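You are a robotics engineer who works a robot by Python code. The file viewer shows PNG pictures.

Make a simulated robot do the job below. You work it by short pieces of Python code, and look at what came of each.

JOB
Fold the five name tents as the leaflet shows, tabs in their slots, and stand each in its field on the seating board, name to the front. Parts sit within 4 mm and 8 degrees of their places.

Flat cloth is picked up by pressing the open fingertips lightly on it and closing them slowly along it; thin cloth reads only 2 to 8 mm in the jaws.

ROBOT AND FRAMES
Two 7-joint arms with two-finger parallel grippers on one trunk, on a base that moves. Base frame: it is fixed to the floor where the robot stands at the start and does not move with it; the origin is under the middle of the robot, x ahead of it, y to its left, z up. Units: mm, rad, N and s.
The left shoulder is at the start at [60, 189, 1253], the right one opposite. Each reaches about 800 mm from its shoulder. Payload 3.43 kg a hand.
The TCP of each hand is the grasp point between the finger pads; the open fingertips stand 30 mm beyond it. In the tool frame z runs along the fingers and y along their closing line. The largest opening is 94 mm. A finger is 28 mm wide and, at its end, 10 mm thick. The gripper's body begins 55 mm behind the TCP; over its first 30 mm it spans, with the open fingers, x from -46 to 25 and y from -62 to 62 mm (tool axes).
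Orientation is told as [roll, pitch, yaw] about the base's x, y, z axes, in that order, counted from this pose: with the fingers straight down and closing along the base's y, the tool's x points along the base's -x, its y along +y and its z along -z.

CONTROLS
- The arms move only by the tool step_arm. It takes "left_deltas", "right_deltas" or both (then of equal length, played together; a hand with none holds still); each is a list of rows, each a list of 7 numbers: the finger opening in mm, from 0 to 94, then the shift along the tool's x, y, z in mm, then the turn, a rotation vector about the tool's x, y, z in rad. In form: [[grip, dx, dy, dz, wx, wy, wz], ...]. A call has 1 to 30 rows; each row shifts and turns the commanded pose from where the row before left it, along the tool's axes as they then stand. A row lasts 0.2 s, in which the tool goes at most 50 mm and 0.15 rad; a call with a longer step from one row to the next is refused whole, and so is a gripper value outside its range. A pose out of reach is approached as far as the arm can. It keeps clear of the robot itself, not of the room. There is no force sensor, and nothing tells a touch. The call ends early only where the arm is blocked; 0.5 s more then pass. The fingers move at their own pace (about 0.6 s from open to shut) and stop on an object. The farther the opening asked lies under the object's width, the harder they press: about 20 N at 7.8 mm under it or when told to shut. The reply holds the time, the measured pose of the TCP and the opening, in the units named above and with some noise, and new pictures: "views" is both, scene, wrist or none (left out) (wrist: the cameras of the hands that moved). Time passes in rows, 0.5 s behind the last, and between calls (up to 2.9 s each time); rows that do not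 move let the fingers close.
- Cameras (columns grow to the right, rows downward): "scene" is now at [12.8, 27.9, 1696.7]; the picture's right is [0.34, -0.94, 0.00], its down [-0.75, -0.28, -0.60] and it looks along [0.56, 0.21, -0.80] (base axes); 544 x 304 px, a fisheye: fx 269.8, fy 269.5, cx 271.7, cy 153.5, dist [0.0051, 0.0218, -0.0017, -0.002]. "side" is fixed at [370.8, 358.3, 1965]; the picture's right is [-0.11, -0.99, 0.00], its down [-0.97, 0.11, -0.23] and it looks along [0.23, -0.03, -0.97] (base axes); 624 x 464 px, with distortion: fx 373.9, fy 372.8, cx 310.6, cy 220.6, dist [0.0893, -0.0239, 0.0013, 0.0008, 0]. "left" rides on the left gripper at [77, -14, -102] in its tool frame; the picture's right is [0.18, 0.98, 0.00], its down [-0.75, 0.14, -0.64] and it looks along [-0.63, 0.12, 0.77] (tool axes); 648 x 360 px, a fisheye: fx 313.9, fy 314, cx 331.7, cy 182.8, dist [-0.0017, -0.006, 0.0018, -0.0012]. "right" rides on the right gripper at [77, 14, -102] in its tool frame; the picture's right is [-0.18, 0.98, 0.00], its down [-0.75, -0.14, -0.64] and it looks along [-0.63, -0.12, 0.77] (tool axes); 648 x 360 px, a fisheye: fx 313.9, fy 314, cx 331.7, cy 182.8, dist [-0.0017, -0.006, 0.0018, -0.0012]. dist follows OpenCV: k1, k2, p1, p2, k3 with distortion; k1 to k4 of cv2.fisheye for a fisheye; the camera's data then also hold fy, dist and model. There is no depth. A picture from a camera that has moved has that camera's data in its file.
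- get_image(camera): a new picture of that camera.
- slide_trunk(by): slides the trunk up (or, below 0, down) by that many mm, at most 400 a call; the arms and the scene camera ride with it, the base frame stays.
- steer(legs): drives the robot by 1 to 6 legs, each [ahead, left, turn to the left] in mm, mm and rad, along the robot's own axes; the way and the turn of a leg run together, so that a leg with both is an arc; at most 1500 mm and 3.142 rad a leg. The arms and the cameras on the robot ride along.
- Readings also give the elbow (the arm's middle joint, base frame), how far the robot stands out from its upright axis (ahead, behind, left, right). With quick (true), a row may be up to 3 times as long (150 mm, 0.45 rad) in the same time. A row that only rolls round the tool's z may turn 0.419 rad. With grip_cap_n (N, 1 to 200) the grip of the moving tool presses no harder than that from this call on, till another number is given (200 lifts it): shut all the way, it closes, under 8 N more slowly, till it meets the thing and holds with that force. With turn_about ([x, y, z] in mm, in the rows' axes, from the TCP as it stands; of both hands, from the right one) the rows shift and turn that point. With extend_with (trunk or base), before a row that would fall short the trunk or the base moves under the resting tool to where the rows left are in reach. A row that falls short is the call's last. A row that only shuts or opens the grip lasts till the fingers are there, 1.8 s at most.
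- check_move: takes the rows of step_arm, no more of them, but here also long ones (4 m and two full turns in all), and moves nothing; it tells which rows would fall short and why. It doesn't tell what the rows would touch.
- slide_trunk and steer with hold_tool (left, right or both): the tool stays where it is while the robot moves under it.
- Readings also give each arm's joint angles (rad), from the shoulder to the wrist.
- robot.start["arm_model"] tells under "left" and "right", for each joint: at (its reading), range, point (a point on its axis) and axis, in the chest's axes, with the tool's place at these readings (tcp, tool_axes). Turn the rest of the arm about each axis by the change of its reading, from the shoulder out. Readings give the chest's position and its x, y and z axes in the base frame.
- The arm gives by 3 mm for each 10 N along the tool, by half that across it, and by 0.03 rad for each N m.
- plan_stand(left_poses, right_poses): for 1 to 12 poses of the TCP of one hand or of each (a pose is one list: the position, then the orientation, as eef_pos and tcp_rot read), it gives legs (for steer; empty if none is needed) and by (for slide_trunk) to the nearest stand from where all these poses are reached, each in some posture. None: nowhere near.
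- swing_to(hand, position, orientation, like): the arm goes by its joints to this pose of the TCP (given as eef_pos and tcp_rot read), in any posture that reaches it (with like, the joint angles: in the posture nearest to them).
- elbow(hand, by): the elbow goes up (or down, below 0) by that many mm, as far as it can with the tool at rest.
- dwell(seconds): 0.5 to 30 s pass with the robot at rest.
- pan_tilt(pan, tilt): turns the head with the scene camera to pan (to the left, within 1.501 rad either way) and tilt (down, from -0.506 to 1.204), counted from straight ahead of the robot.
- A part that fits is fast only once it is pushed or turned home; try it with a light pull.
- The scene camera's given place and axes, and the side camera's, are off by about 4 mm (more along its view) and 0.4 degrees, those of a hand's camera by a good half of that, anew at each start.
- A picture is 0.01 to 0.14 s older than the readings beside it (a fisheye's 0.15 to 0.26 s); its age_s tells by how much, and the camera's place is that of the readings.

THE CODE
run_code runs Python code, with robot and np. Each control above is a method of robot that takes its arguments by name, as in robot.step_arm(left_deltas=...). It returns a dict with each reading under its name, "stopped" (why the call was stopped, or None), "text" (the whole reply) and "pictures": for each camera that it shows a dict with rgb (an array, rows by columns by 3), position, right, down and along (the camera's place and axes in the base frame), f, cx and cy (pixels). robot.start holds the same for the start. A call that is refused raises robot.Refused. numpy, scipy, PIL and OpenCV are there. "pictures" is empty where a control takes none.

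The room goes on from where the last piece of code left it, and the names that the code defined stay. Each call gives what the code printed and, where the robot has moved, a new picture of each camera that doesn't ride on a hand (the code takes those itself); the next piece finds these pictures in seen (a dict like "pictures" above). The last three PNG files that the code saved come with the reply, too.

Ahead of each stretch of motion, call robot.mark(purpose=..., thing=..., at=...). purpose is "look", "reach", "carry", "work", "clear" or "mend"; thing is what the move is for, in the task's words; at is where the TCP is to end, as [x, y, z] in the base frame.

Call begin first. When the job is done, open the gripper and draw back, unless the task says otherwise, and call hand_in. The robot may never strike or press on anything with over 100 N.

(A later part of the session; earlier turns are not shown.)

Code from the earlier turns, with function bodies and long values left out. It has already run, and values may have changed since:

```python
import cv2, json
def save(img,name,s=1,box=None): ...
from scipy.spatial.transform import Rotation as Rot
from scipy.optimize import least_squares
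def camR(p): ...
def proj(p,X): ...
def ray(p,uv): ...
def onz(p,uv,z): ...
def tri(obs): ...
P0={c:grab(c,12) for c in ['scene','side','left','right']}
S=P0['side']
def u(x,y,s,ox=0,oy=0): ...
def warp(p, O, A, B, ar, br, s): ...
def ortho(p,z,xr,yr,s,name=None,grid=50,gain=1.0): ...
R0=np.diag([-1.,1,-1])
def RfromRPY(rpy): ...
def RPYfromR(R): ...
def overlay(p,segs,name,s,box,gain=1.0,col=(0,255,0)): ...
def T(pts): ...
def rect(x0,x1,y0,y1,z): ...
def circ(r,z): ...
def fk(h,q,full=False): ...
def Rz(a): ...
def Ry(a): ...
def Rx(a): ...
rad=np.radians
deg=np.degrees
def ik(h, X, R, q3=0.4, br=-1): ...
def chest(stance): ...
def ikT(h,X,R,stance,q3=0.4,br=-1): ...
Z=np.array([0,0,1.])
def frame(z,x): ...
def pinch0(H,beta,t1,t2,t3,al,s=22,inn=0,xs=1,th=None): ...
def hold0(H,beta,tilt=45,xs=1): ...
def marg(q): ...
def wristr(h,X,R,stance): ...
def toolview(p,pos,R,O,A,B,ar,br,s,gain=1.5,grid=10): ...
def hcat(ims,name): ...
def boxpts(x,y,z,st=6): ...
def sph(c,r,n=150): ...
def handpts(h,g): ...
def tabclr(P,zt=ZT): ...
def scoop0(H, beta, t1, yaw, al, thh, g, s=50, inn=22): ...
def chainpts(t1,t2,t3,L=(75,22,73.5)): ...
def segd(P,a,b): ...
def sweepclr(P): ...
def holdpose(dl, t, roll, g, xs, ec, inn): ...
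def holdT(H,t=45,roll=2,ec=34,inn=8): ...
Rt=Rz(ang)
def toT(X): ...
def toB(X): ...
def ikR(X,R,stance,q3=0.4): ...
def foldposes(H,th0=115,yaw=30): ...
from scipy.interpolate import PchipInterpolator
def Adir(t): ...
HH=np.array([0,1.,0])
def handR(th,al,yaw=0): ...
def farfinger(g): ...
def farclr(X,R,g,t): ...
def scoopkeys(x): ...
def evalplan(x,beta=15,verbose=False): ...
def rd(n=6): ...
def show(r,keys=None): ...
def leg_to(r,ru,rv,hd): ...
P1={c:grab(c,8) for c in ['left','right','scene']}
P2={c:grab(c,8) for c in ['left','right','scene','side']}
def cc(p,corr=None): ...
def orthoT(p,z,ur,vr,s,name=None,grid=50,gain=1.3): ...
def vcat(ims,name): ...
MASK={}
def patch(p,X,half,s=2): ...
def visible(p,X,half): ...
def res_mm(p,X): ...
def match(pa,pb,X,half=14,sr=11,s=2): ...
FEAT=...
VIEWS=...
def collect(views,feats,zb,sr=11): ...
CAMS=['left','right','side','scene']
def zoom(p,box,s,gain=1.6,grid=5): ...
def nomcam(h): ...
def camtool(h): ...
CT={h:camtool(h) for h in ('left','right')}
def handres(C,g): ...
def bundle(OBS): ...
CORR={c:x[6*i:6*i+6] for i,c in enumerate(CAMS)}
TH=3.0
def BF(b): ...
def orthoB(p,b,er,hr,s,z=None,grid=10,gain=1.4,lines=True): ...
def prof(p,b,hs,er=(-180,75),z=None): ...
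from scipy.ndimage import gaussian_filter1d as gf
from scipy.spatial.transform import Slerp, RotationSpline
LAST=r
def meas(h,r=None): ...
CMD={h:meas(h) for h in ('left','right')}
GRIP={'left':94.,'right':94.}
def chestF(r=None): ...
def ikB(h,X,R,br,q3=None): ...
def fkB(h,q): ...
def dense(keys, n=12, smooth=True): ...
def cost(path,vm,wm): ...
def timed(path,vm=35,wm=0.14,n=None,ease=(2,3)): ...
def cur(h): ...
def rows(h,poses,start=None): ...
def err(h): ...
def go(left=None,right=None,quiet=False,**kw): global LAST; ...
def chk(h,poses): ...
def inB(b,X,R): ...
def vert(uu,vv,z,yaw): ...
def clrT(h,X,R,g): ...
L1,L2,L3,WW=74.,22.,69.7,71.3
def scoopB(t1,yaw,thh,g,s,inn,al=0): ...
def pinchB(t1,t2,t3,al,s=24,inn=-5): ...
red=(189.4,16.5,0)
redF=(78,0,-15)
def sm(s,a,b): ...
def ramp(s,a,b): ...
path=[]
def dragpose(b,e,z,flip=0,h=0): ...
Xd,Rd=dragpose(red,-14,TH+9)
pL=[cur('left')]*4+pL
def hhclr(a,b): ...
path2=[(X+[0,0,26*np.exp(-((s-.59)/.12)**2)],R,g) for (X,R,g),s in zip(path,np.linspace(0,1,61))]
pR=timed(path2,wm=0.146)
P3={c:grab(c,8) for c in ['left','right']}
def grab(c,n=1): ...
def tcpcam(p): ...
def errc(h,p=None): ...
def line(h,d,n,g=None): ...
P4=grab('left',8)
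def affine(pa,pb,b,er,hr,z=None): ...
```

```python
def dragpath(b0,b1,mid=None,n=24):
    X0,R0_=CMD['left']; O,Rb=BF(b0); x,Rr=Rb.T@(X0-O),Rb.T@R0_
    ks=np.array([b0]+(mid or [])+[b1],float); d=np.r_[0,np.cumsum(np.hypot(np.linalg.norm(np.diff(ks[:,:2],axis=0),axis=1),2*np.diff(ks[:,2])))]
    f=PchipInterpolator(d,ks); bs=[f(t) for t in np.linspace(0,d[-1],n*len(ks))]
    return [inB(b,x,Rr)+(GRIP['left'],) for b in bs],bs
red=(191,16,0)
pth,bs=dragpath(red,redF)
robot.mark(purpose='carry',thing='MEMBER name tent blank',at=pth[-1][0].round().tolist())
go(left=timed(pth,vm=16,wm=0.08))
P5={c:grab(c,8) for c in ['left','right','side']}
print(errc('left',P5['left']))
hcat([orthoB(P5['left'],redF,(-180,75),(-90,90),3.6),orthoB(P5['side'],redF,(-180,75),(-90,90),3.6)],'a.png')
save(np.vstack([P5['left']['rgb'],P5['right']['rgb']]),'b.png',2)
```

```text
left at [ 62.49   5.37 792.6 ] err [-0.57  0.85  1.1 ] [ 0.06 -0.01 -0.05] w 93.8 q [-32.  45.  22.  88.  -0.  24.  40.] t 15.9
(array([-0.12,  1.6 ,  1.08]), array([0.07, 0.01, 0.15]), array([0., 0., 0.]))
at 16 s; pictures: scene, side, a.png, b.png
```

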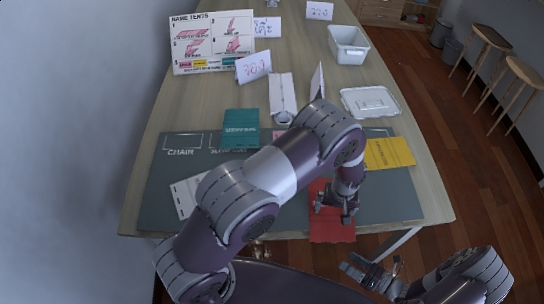

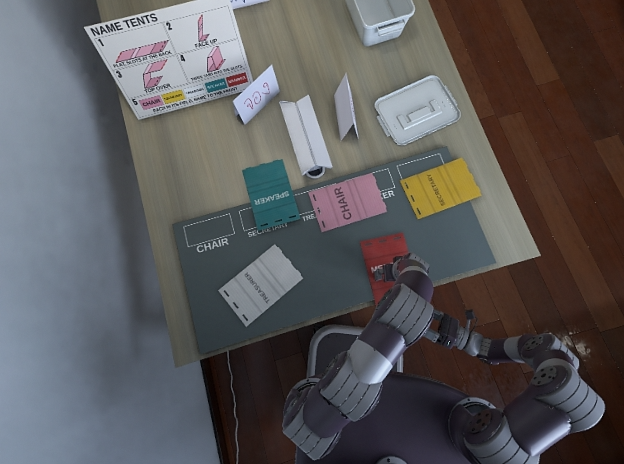

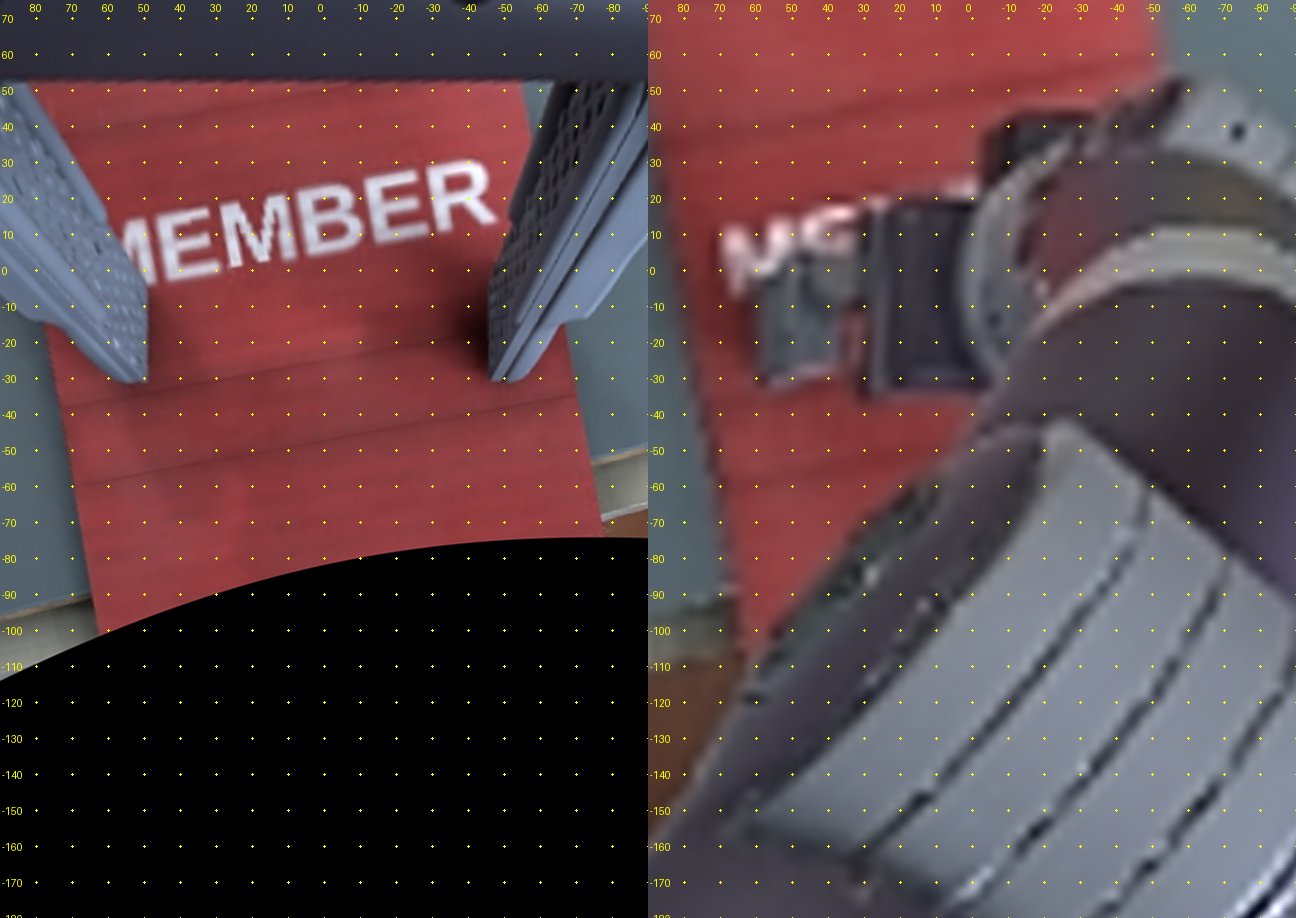

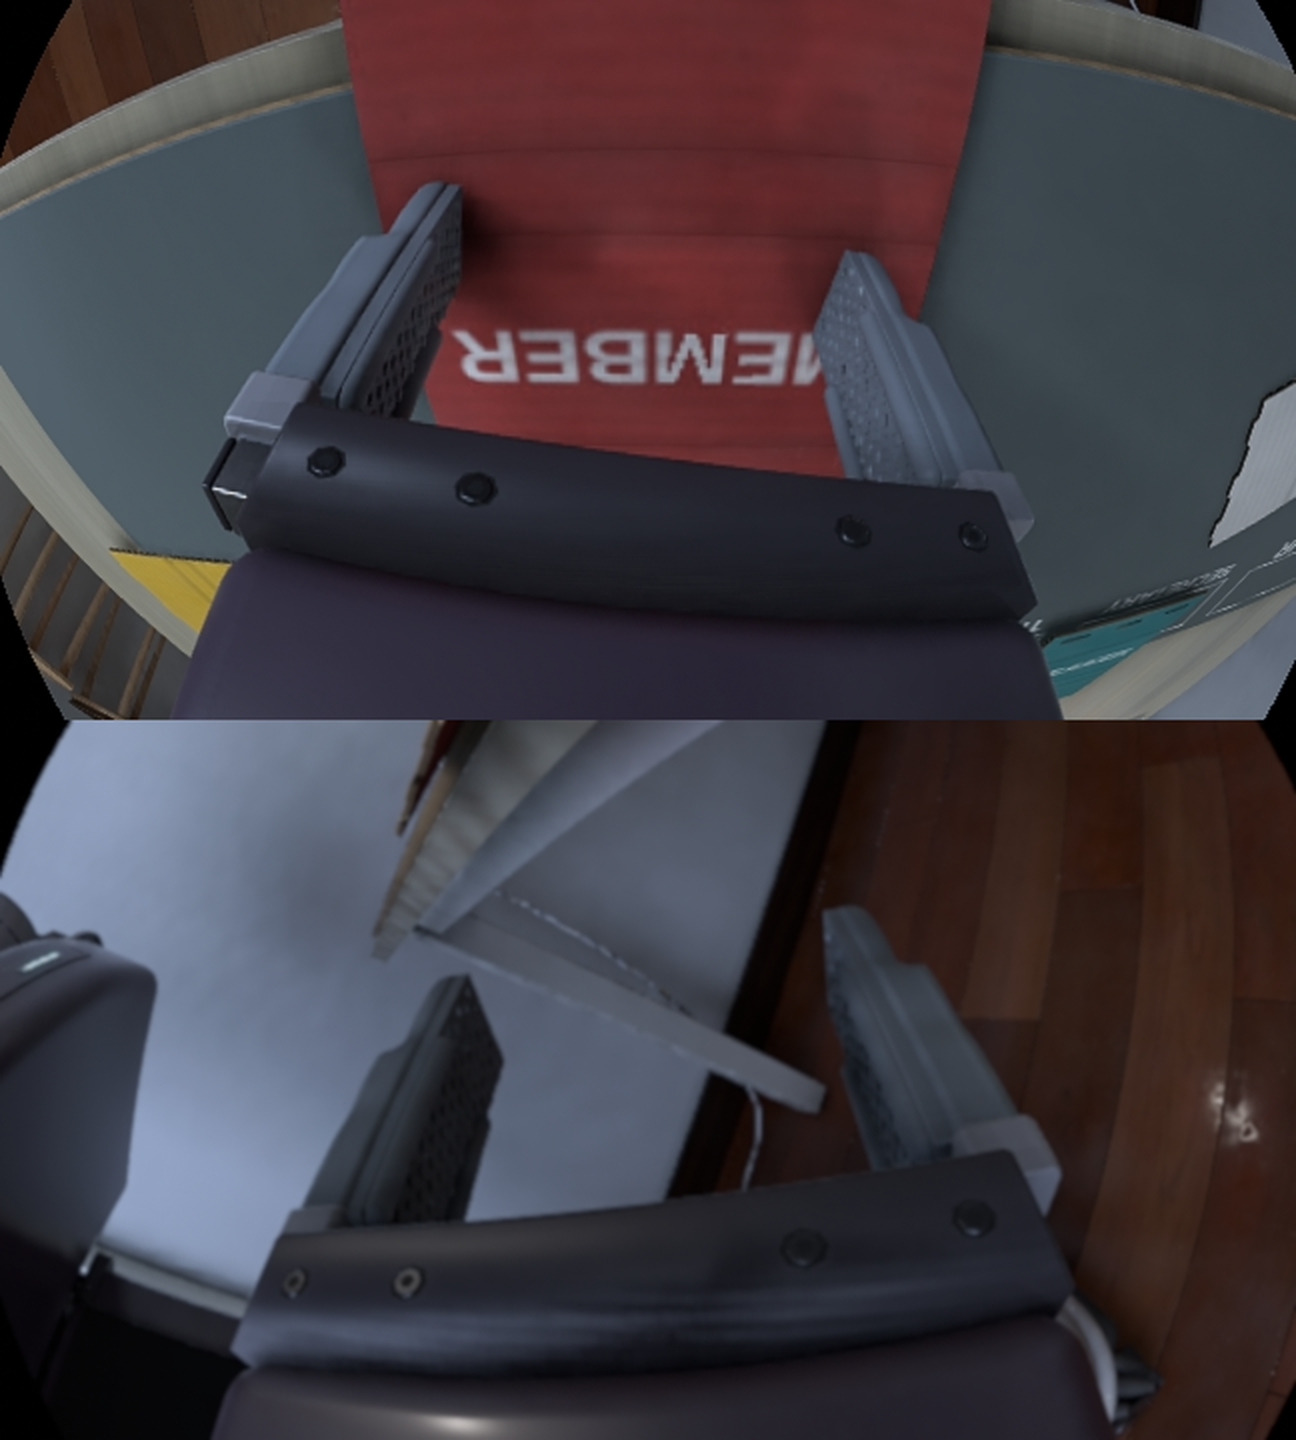

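```python
ZB=760.2
def bundle2(OBS):
    def f(x):
        C={c:x[6*i:6*i+6] for i,c in enumerate(CAMS)}; out=[]; cache={}
        for X,k,ob in OBS:
            pts=[];ws=[]
            for p,uv in ob:
                if id(p) not in cache: cache[id(p)]=cc(p,C)
                pts.append(onz(cache[id(p)],uv,ZB+TH*k)[0,:2]); ws.append(1/(0.4+0.22*WS[(id(p),tuple(X))]))
            pts=np.array(pts);ws=np.array(ws); m=(pts*ws[:,None]**2).sum(0)/(ws**2).sum(); out.append(((pts-m)*ws[:,None]).ravel())
        for c in CAMS: out.append(C[c]/(np.array([2.5,2.5,4,.005,.005,.005]) if c in MASK else np.array([4,4,7,.007,.007,.007])))
        hr=handres(C,x[24:]); hr[-3]*=0.3; out.append(hr)
        return np.concatenate(out)
    WS={(id(p),tuple(X)):res_mm(p,X) for X,k,ob in OBS for p,uv in ob}
    x0=np.concatenate([CORR[c] for c in CAMS]+[[14,48,30,25,21,38,-62]])
    s=least_squares(f,x0,loss='soft_l1',x_scale=np.array([1,1,1,.003,.003,.003]*4+[1]*7),max_nfev=25)
    print('rms',np.sqrt(np.mean(s.fun**2)),'hand',s.x[24:]); print(s.fun[-36:].round(1))
    for i,c in enumerate(CAMS): print(c,s.x[6*i:6*i+3],deg(s.x[6*i+3:6*i+6]))
    return s.x
OBS=collect(VIEWS+[P3['left'],P4],FEAT,ZB,sr=5); x=bundle2(OBS); CORR={c:x[6*i:6*i+6] for i,c in enumerate(CAMS)}
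def handmask(p,g):
    q=cc(CT[p['cam']]); m=np.ones((360,648),np.uint8)
    parts=[boxpts((-16,16),(s*(g/2-1.5),s*(g/2+17)),(-60,32),8) for s in (1,-1)]+[boxpts((-20,20),(s*(g/2-2),s*(g/2+18)),(-75,-42),8) for s in (1,-1)]
    for P in parts: cv2.fillConvexPoly(m,cv2.convexHull(proj(q,P).astype(np.int32)),0)
    t=np.linspace(-53,53,20); e=proj(q,np.c_[0*t+25,t,0*t-53.5]); cv2.fillPoly(m,[np.vstack([e,[[600,360],[60,360]]]).astype(np.int32)],0)
    yy,xx=np.mgrid[:360,:648]; m[np.hypot(xx-331.7,yy-182.8)>325]=0; m[:2]=0;m[-2:]=0; return m
from scipy.ndimage import map_coordinates as mapc
def sample(q,P):
    uv=proj(q,P.reshape(-1,3)); return np.stack([mapc(q['flt'][...,c],[uv[:,1],uv[:,0]],order=1,mode='nearest') for c in range(3)],-1).reshape(P.shape[:-1]+(3,)),uv.reshape(P.shape[:-1]+(2,))
EREAR,ESLOT=62.2,47.9
def fitblank(p,b,g=94,parts='all',sr=(8,3),ok=None,verbose=True):
    q=cc(p); M=handmask(p,g) if p['cam'] in MASK else np.ones(p['rgb'].shape[:2],np.uint8); b=np.array(b,float)
    F=[]
    es=np.arange(4,60,6) if parts=='base' else np.arange(-155,60,7)
    for e in es: F+=[('edge',e,WW,0,1),('edge',e,-WW,0,-1)]
    for h in np.arange(-64,65,8):
        F.append(('edge',EREAR,h,1,0))
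        if parts!='base': F+=[('line',e,h,1,0) for e in (0,-L1,-L1-L2)]
    for h0 in (-47.7,0,47.7):
        for h in (-7,0,7): F.append(('slot',ESLOT,h0+h,1,0))
    if ok: F=[f for f in F if ok(f)]
    for w in sr:
        O,Rb=BF(b); A=[];y=[];kinds=[]; t=np.arange(-w-3,w+3.01,.25)
        for k,e,h,ne,nh in F:
            n=np.array([ne,nh,0.]); tg=np.array([-nh,ne,0.]); P=O+(np.array([e,h,TH])+t[:,None,None]*n+np.arange(-2.5,2.6,1)[None,:,None]*tg)@Rb.T
            c,uv=sample(q,P); iu=uv.round().astype(int)
            if iu.min()<0 or iu[...,0].max()>=M.shape[1] or iu[...,1].max()>=M.shape[0] or not M[iu[...,1],iu[...,0]].all(): continue
            c=c.mean(1); ins=(np.abs(t)<=w)
            if k=='edge':
                ci,co=c[:8].mean(0),c[-8:].mean(0)
                if np.linalg.norm(ci-co)<25: continue
                gr=-np.gradient(gf(c@ci/np.linalg.norm(ci),2)) if np.ptp(ci)<25 else -np.gradient(gf(c@(ci-ci.mean())/np.linalg.norm(ci-ci.mean()),2))
            elif k=='line': v=c.sum(1); gr=gf(v,8)-gf(v,2.5)
            else: v=c@(c[:4].mean(0)); gr=-np.convolve(np.pad(v,10,mode='edge'),np.ones(21),'valid')
            i=np.argmax(np.where(ins,gr,-1e18))
            if not ins[i-1] or not ins[i+1]: continue
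            A.append([ne,nh,rad(1)*(-h*ne+e*nh)]); y.append(t[i]); kinds.append((k,ne,nh) if k!='line' else (k,e))
        A=np.array(A);y=np.array(y); s=least_squares(lambda d:np.r_[A@d-y,d*0.02],np.zeros(3),loss='cauchy',f_scale=0.6)
        d=s.x; b[:2]+=(Rz(rad(b[2]))@[d[0],d[1],0])[:2]; b[2]+=d[2]
    rs=y-A@d
    if verbose: print(p['cam'],b.round(2),{k:(sum(1 for j in kinds if j==k),round(float(np.median([r for r,j in zip(rs,kinds) if j==k])),2)) for k in sorted(set(kinds),key=str)})
    return tuple(b)
for p in (P0['left'],P1['left'],P1['right'],P2['right'],P3['left'],P4,S): fitblank(p,(191,16,0))
red=fitblank(P5['left'],(125,-3,-6)); orthoB(P5['left'],red,(-140,30),(-90,90),4).save('a.png')
```

```text
rms 0.6762449836929427 hand [ 13.87  47.79  30.32  24.23  21.74  39.62 -63.69]
[ 1.1  0.   0.5  0.3  0.2 -0.3  0.3 -0.1  0.  -0.3  0.2 -0.  -0.3  0.1 -1.1  0.3 -0.4  0.2  0.1  0.5  0.   1.1  0.5  0.  -0.5 -0.5 -0.4 -0.3  0.2  0.   0.3
  0.7  0.5  0.6  0.6 -0.3]
left [ 2.36  0.97 -3.12] [ 0.01 -0.38  0.23]
right [ 3.97 -1.56  2.62] [-0.08  0.14 -0.15]
side [-1.46  0.92  6.58] [ 0.19 -0.12  0.14]
scene [ 1.52 -0.02  9.45] [-0.12 -0.05  0.17]
left [190.65  17.16  -0.36] {('edge', 0, -1): (31, 0.28), ('edge', 0, 1): (17, 0.24), ('line', -74.0): (17, -0.29), ('line', -96.0): (17, -0.05), ('line', 0): (12, 0.44)}
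left [190.68  16.92  -0.14] {('edge', 0, -1): (24, 0.61), ('edge', 0, 1): (30, 0.26), ('edge', 1, 0): (17, -0.0), ('line', -74.0): (17, -0.26), ('line', -96.0): (17, -0.26), ('line', 0): (17, 0.49), ('slot', 1, 0): (9, 0.5)}
right [189.73  14.54  -0.3 ] {('edge', 0, -1): (31, 0.33), ('edge', 0, 1): (21, 0.89), ('edge', 1, 0): (15, 0.49), ('line', -74.0): (17, -0.27), ('line', -96.0): (17, -0.25), ('line', 0): (17, 0.23), ('slot', 1, 0): (8, 1.5)}
right [191.11  17.28  -0.13] {('edge', 0, -1): (12, 0.21), ('edge', 0, 1): (8, 0.6), ('line', -74.0): (17, -0.03), ('line', -96.0): (17, 0.03), ('line', 0): (2, -0.1)}
left [191.11  16.49   0.42] {('edge', 0, -1): (5, 0.57), ('edge', 0, 1): (9, 0.18), ('line', -74.0): (9, -0.4), ('line', 0): (11, 0.34)}
left [191.63  16.75   0.35] {('edge', 0, -1): (6, 0.52), ('edge', 0, 1): (10, 0.23), ('line', -74.0): (10, -0.39), ('line', 0): (11, 0.33)}
side [190.57  16.77  -0.1 ] {('edge', 0, -1): (31, 0.52), ('edge', 0, 1): (31, 0.51), ('edge', 1, 0): (17, 0.29), ('line', -74.0): (17, -0.25), ('line', -96.0): (17, -0.23), ('line', 0): (17, 0.04), ('slot', 1, 0): (8, 2.02)}
left [128.07   4.1   -4.61] {('edge', 0, -1): (5, 0.06), ('edge', 0, 1): (9, -0.08), ('line', -74.0): (10, -0.11), ('line', -96.0): (14, 0.11)}
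at 16 s; pictures: a.png
```

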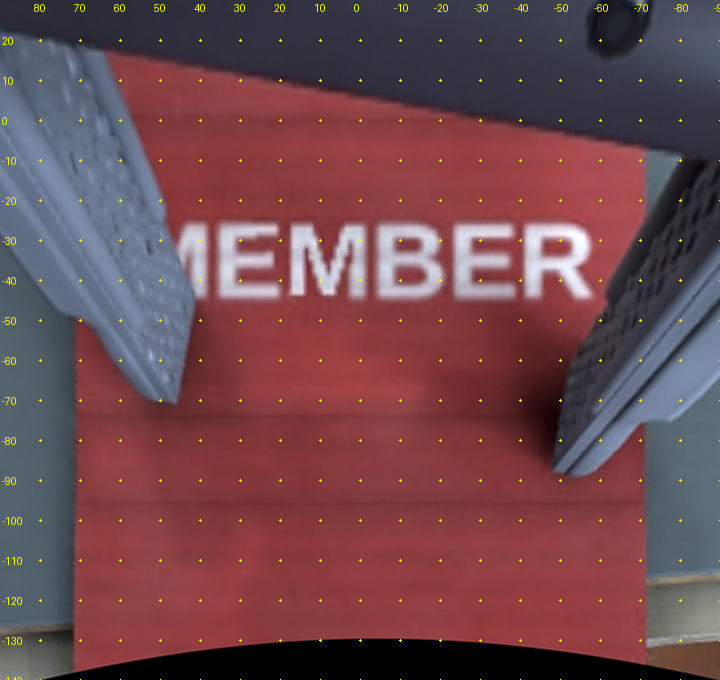

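```python
L1,L2,L3,WW,EREAR,ESLOT=74.6,21.9,69.6,71.7,61.9,48.0
red=fitblank(P5['left'],red)
CMD['left']=(CMD['left'][0]+Rt@[-1.0,0.4,-0.9],CMD['left'][1])
CMD['right']=(CMD['right'][0]+Rt@[-1.2,0.2,0.5],CMD['right'][1])
def slotpose(b,dz,t=20,e=48.0,flip=False):
    R=frame([np.sin(rad(t)),0,-np.cos(rad(t))],[1,0,0] if flip else [-1,0,0])
    return inB(b,np.array([e,0,TH+dz])-R@np.array([-14 if flip else 14,0,30]),R)
X1,R1=slotpose(red,5); X0,R0_=CMD['left']
robot.mark(purpose='mend',thing='MEMBER name tent blank',at=X1.round().tolist())
Rm=Slerp([0,1],Rot.from_matrix([R0_,R1]))(.5).as_matrix()
p=timed(dense([cur('left'),(X0+[0,0,10]+(X1-X0)*.04,R0_,94),((X0+X1)/2+[0,0,20],Rm,84),(X1+[0,0,6],R1,76),(X1,R1,76)]),vm=25,wm=0.1)
print([round(clrT('left',*k)) for k in p])
go(left=p)
P6=grab('left',8); print(errc('left',P6)); b=fitblank(P6,red,g=76)
orthoB(P6,red,(-20,90),(-80,80),8).save('a.png'); save(P6['rgb'],'b.png',2)
```

```text
left [128.56   3.62  -4.75] {('edge', 0, -1): (5, -0.34), ('edge', 0, 1): (9, -0.16), ('line', -74.6): (10, -0.13), ('line', -96.5): (14, -0.01)}
[4, 12, 18, 20, 20, 18, 15, 10, 5]
left at [178.65  -0.39 801.3 ] err [-0.63  0.21  0.12] [-0.01 -0.11 -0.04] w 75.9 q [-28.  46.  29.  75. -43.  21.  85.] t 18.4
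(array([-0.96,  1.08, -1.04]), array([-0.04, -0.24,  0.09]), array([0., 0., 0.]))
left [127.77   3.19  -4.51] {('edge', 0, -1): (8, -1.04), ('edge', 0, 1): (12, -0.2), ('edge', 1, 0): (9, -0.1), ('line', 0): (8, 0.35), ('slot', 1, 0): (3, -0.52)}
at 18 s; pictures: scene, side, a.png, b.png
```

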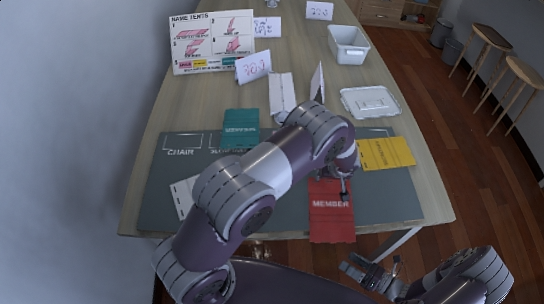

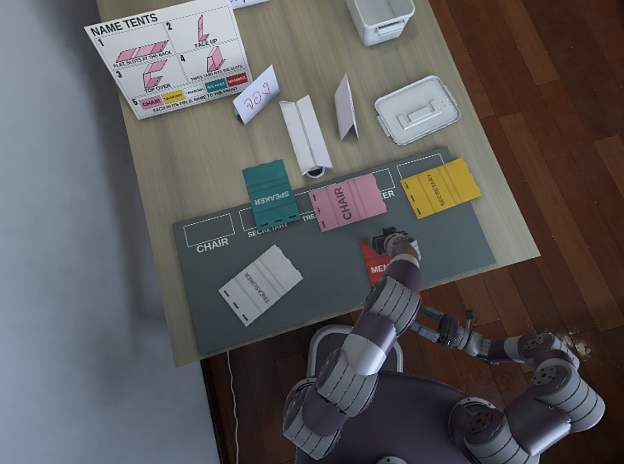

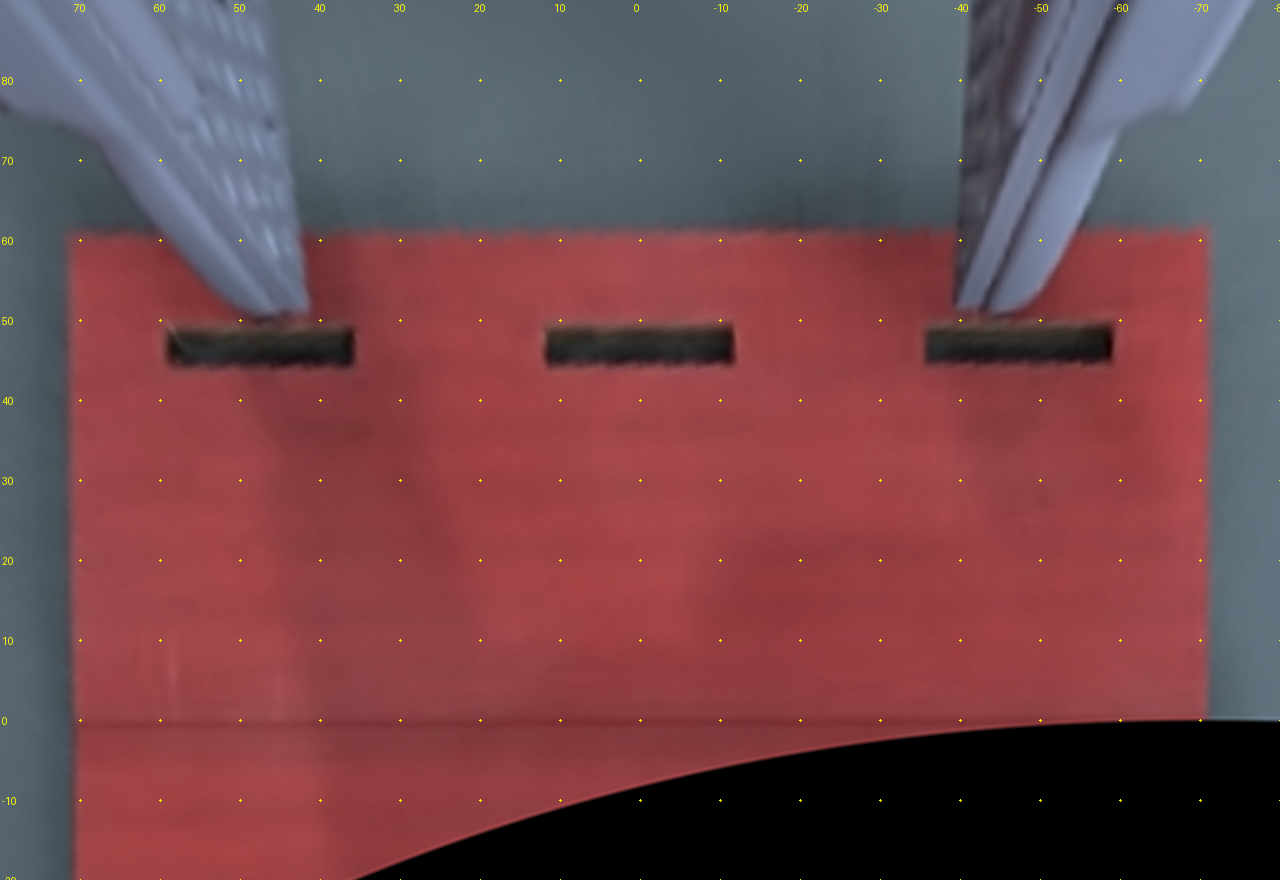

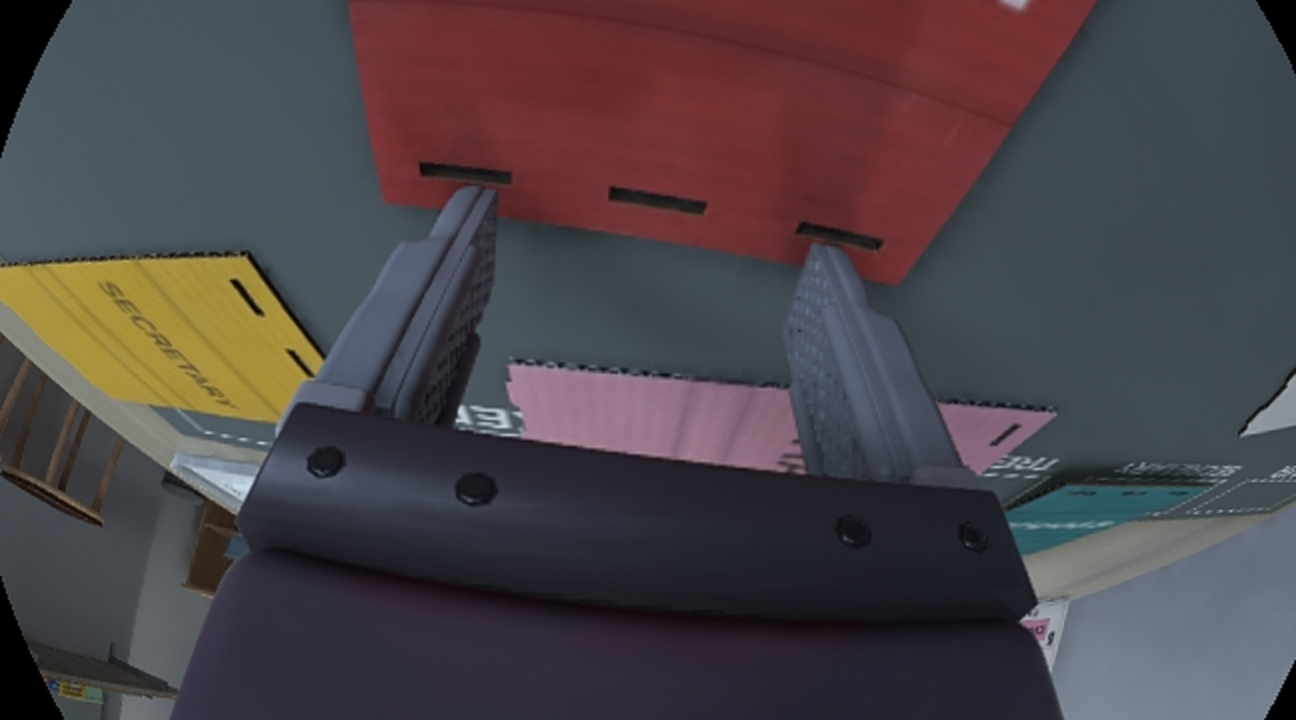

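```python
red=b
O,Rb=BF(red); X,R=slotpose(red,-3.2,e=46.5); X=X-(tcpcam(P6)[0]-CMD['left'][0])
dn=line('left',X-CMD['left'][0],3); sv=CMD['left']; CMD['left']=dn[-1][:2]
pth,bs=dragpath(red,redF); CMD['left']=sv
robot.mark(purpose='carry',thing='MEMBER name tent blank',at=pth[-1][0].round().tolist())
go(left=dn+timed(pth,vm=10,wm=0.05))
P7={c:grab(c,8) for c in ['left','right']}; print(errc('left',P7['left'])); b=fitblank(P7['left'],redF,g=76)
orthoB(P7['left'],redF,(-20,90),(-80,80),8).save('a.png'); save(np.vstack([P7['left']['rgb'],P7['right']['rgb']]),'b.png',2)
```

```text
left at [126.87 -13.4  794.6 ] err [0.41 0.62 0.58] [0.06 0.22 0.14] w 75.9 q [-33.  40.  36.  78. -51.  16.  88.] t 21.0
(array([-1.13,  0.28,  0.96]), array([0.12, 0.25, 0.28]), array([0., 0., 0.]))
left [ 78.63   0.94 -15.25] {('edge', 0, -1): (7, 0.28), ('edge', 0, 1): (13, 0.21), ('edge', 1, 0): (8, -0.08), ('line', 0): (12, 0.29), ('slot', 1, 0): (3, -0.33)}
at 21 s; pictures: scene, side, a.png, b.png
```

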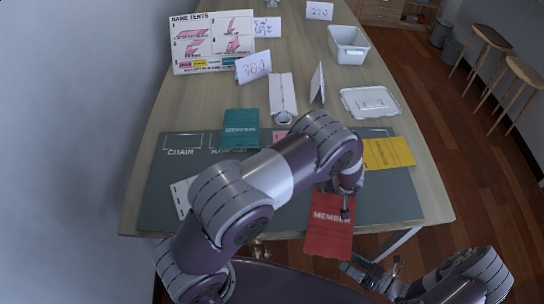

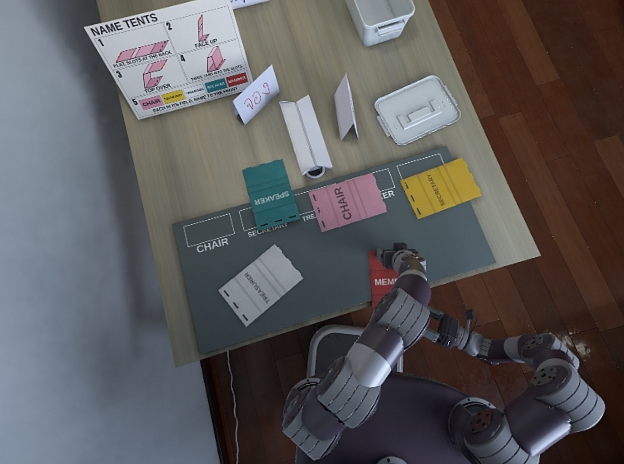

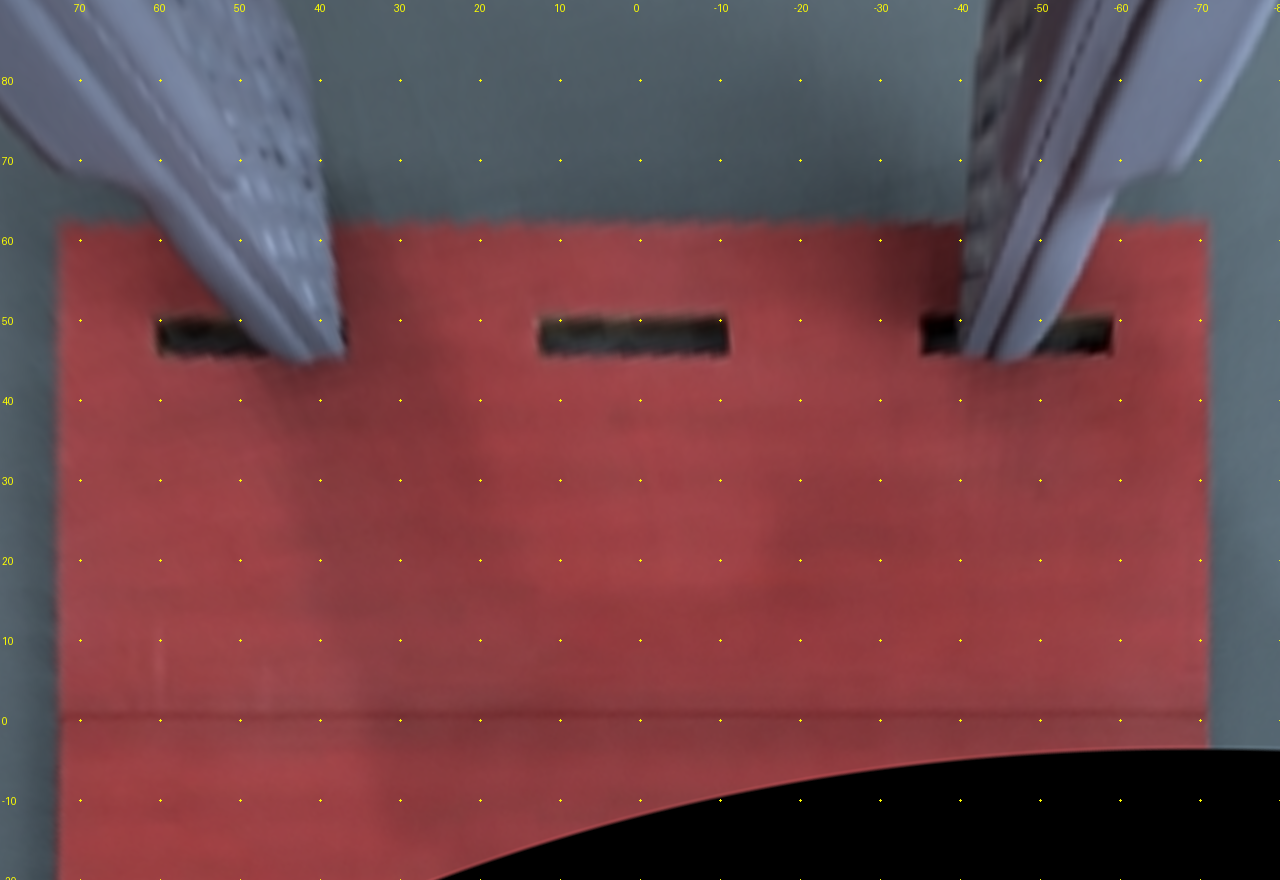

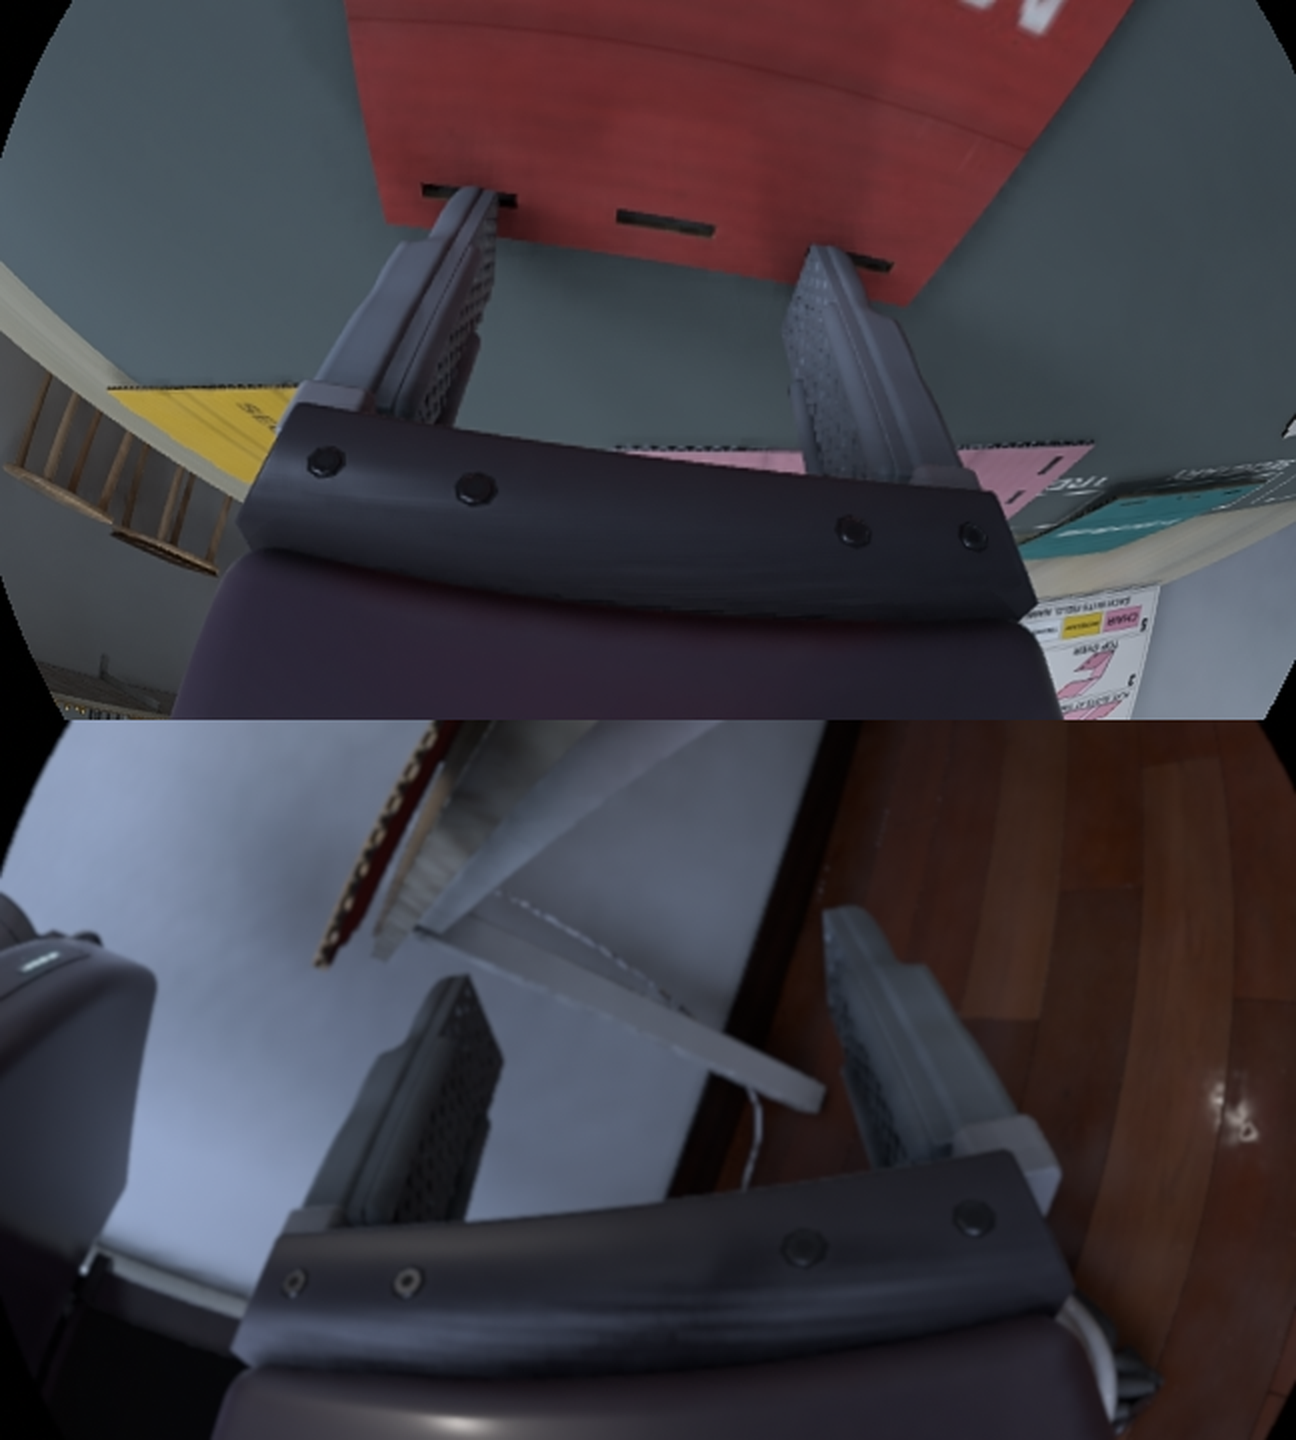

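```python
red=b
def chain3(t1,t2,t3,hz=1.5):
    p=[np.array([0,0,hz])]
    for l,t in zip((L1,L2,L3),np.cumsum([t1,t2,t3])): p.append(p[-1]+l*Adir(t))
    return np.array(p)
def nrm(t): return np.array([np.sin(rad(t)),0,np.cos(rad(t))])
def modelsegs(b,t,sides=(1,-1)):
    O,Rb=BF(b); c=chain3(*t); c[3]-=3*Adir(sum(t)); T=np.cumsum(t); sg=[]
    for s in sides:
        hh=HH*WW*s
        sg.append([hh+q for q in ([0,0,0],[EREAR,0,0],[EREAR,0,TH],[0,0,TH])])
        for i in range(3): n=nrm(T[i])*TH/2; sg.append([hh+c[i]+n,hh+c[i+1]+n,hh+c[i+1]-n,hh+c[i]-n,hh+c[i]+n])
    sg.append([[EREAR,-WW,TH],[EREAR,WW,TH]]); sg.append([c[3]-HH*WW+nrm(T[2])*1.5,c[3]+HH*WW+nrm(T[2])*1.5])
    for h0 in (-47.7,0,47.7): sg.append([[ESLOT+a*2.6,h0+bb*11.9,TH] for a,bb in ((1,1),(1,-1),(-1,-1),(-1,1),(1,1))])
    return [np.array(s,float)@Rb.T+O for s in sg]
def ov(p,b,t,s=2,box=(0,0,648,360),gain=1.5,name=None,sides=(1,-1)): return overlay(cc(p),modelsegs(b,t,sides),name,s,box,gain)
ov(P7['right'],red,(0,0,0),5,(120,0,360,180),name='a.png')
def holdpose(b,dz,t=45,roll=1.5,epad=40,inn=8):
    R=Ry(-rad(roll))@frame([0,-np.sin(rad(t)),-np.cos(rad(t))],Z)
    return inB(b,np.array([epad-5,WW-inn,TH+dz])-R@np.array([-14,47.5+5,30]),R)
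SK=PchipInterpolator([-10,0,70,86,102],np.array([[37,133,83,55,16,-13],[37,133,83,55,16,-13],[37,123,83,55,16,-13],[17,112,55,46,21,-7],[0,102,9,38,25,0]]))
def scooppath(b,t0,t1):
    out=[]
    for t in np.linspace(t0,t1,int(abs(t1-t0)/2)+2):
        k=SK(t); out.append(inB(b,*scoopB(t,*k))+(float(k[2]),))
    return out
def foldpath(b,keys,g=0,**kw):
    keys=np.array(keys,float); d=np.r_[0,np.cumsum(np.abs(np.diff(keys,axis=0)).sum(1))]; f=PchipInterpolator(d,keys)
    return [inB(b,*pinchB(*f(t),**kw))+(g,) for t in np.linspace(0,d[-1],int(d[-1]/2)+2)]
full=scooppath(red,-8,102)+foldpath(red,[(102,0,0,0),(105,70,10,0),(105,70,10,35),(100,70,90,35),(110,70,90,35)])
chk('right',timed([cur('right')]+full)); print([round(clrT('right',*k)) for k in timed(full)])
print(toT(scooppath(red,-8,0)[0][0]),toT(CMD['right'][0]))
Xh,Rh=holdpose(red,6); X0,R0_=CMD['left']
Rm=Rt@Rz(rad(red[2]+40))@R0
pL=timed(dense([cur('left'),(X0+[0,0,12],R0_,78),((X0+Xh)/2+[0,0,30],Rm,88),(Xh+[0,0,8],Rh,94),(Xh,Rh,94)])); chk('left',pL); print([round(clrT('left',*k)) for k in pL],[deg(ikB('left',k[0],k[1],1))[4:].round().tolist() for k in pL[::2]])
```

```text
right every row is in reach
[43, 43, 37, 26, 28, 44, 63, 76, 77, 76, 74, 69, 65, 62, 60, 57, 50, 44, 38, 33, 29, 26, 20, 19, 20, 20, 21, 21, 21, 22, 23, 21, 20, 20, 20, 20, 22, 20, 17, 16]
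[-90.45 -53.51 705.79] [-93.09 -54.28 693.66]
left every row is in reach
[9, 15, 21, 26, 29, 32, 35, 31, 28, 25, 23, 21, 19, 17, 15, 14, 6] [[-49.0, 17.0, 85.0], [-25.0, 24.0, 72.0], [-10.0, 32.0, 67.0], [0.0, 40.0, 69.0], [18.0, 39.0, 60.0], [36.0, 40.0, 50.0], [54.0, 43.0, 41.0], [68.0, 46.0, 35.0], [73.0, 47.0, 32.0]]
at 21 s; pictures: scene, side, a.png
```

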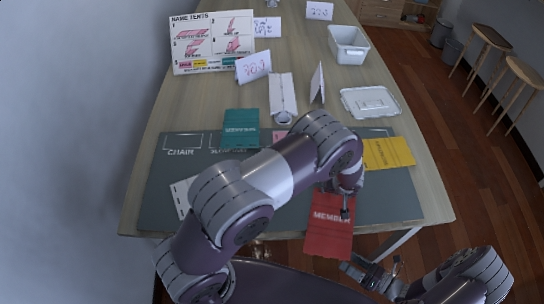

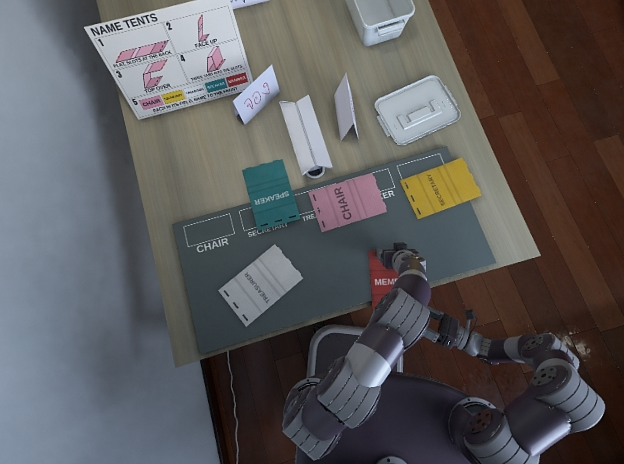

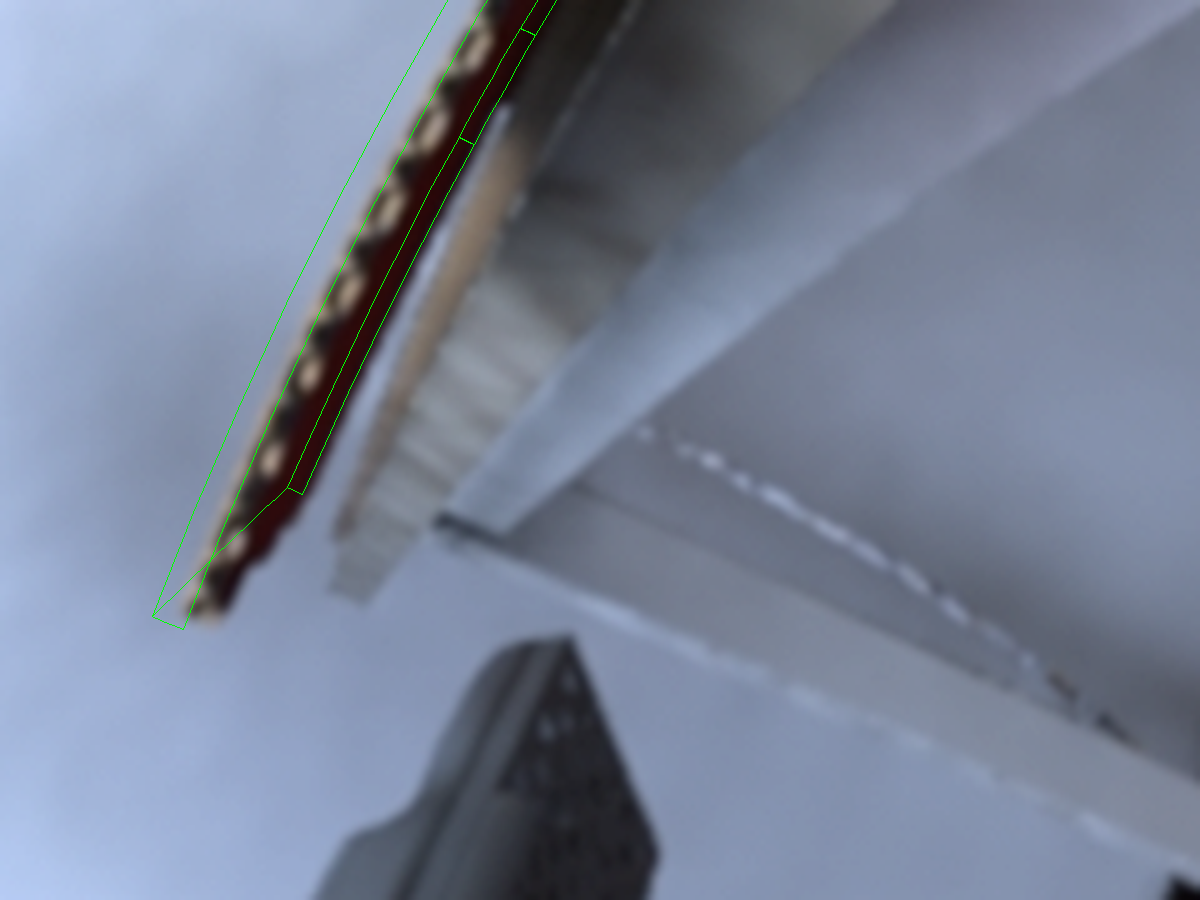

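```python
robot.mark(purpose='reach',thing='base of the MEMBER name tent',at=Xh.round().tolist())
go(left=pL)
P8={c:grab(c,8) for c in ['left','right']}; print(errc('left',P8['left'])); b=fitblank(P8['left'],red)
orthoB(P8['left'],red,(-60,160),(-20,100),5).save('a.png'); vcat([ov(P8['left'],red,(0,0,0)),ov(P8['right'],red,(0,0,0))],'b.png')
```

```text
left at [182.14  53.26 801.7 ] err [0.16 2.74 0.02] [ 0.36 -0.19  0.13] w 93.6 q [ 1. 50. 31. 76. 75. 46. 30.] t 24.8
(array([ 0.3 ,  1.63, -1.95]), array([ 0.2 , -0.09,  0.16]), array([0., 0., 0.]))
left [ 84.17   1.24 -14.98] {('edge', 0, -1): (19, -2.29), ('edge', 0, 1): (21, -0.19), ('edge', 1, 0): (14, -2.2), ('line', -74.6): (17, 0.07), ('line', -96.5): (17, 0.31), ('line', 0): (11, -0.94), ('slot', 1, 0): (7, -2.44)}
at 25 s; pictures: scene, side, a.png, b.png
```

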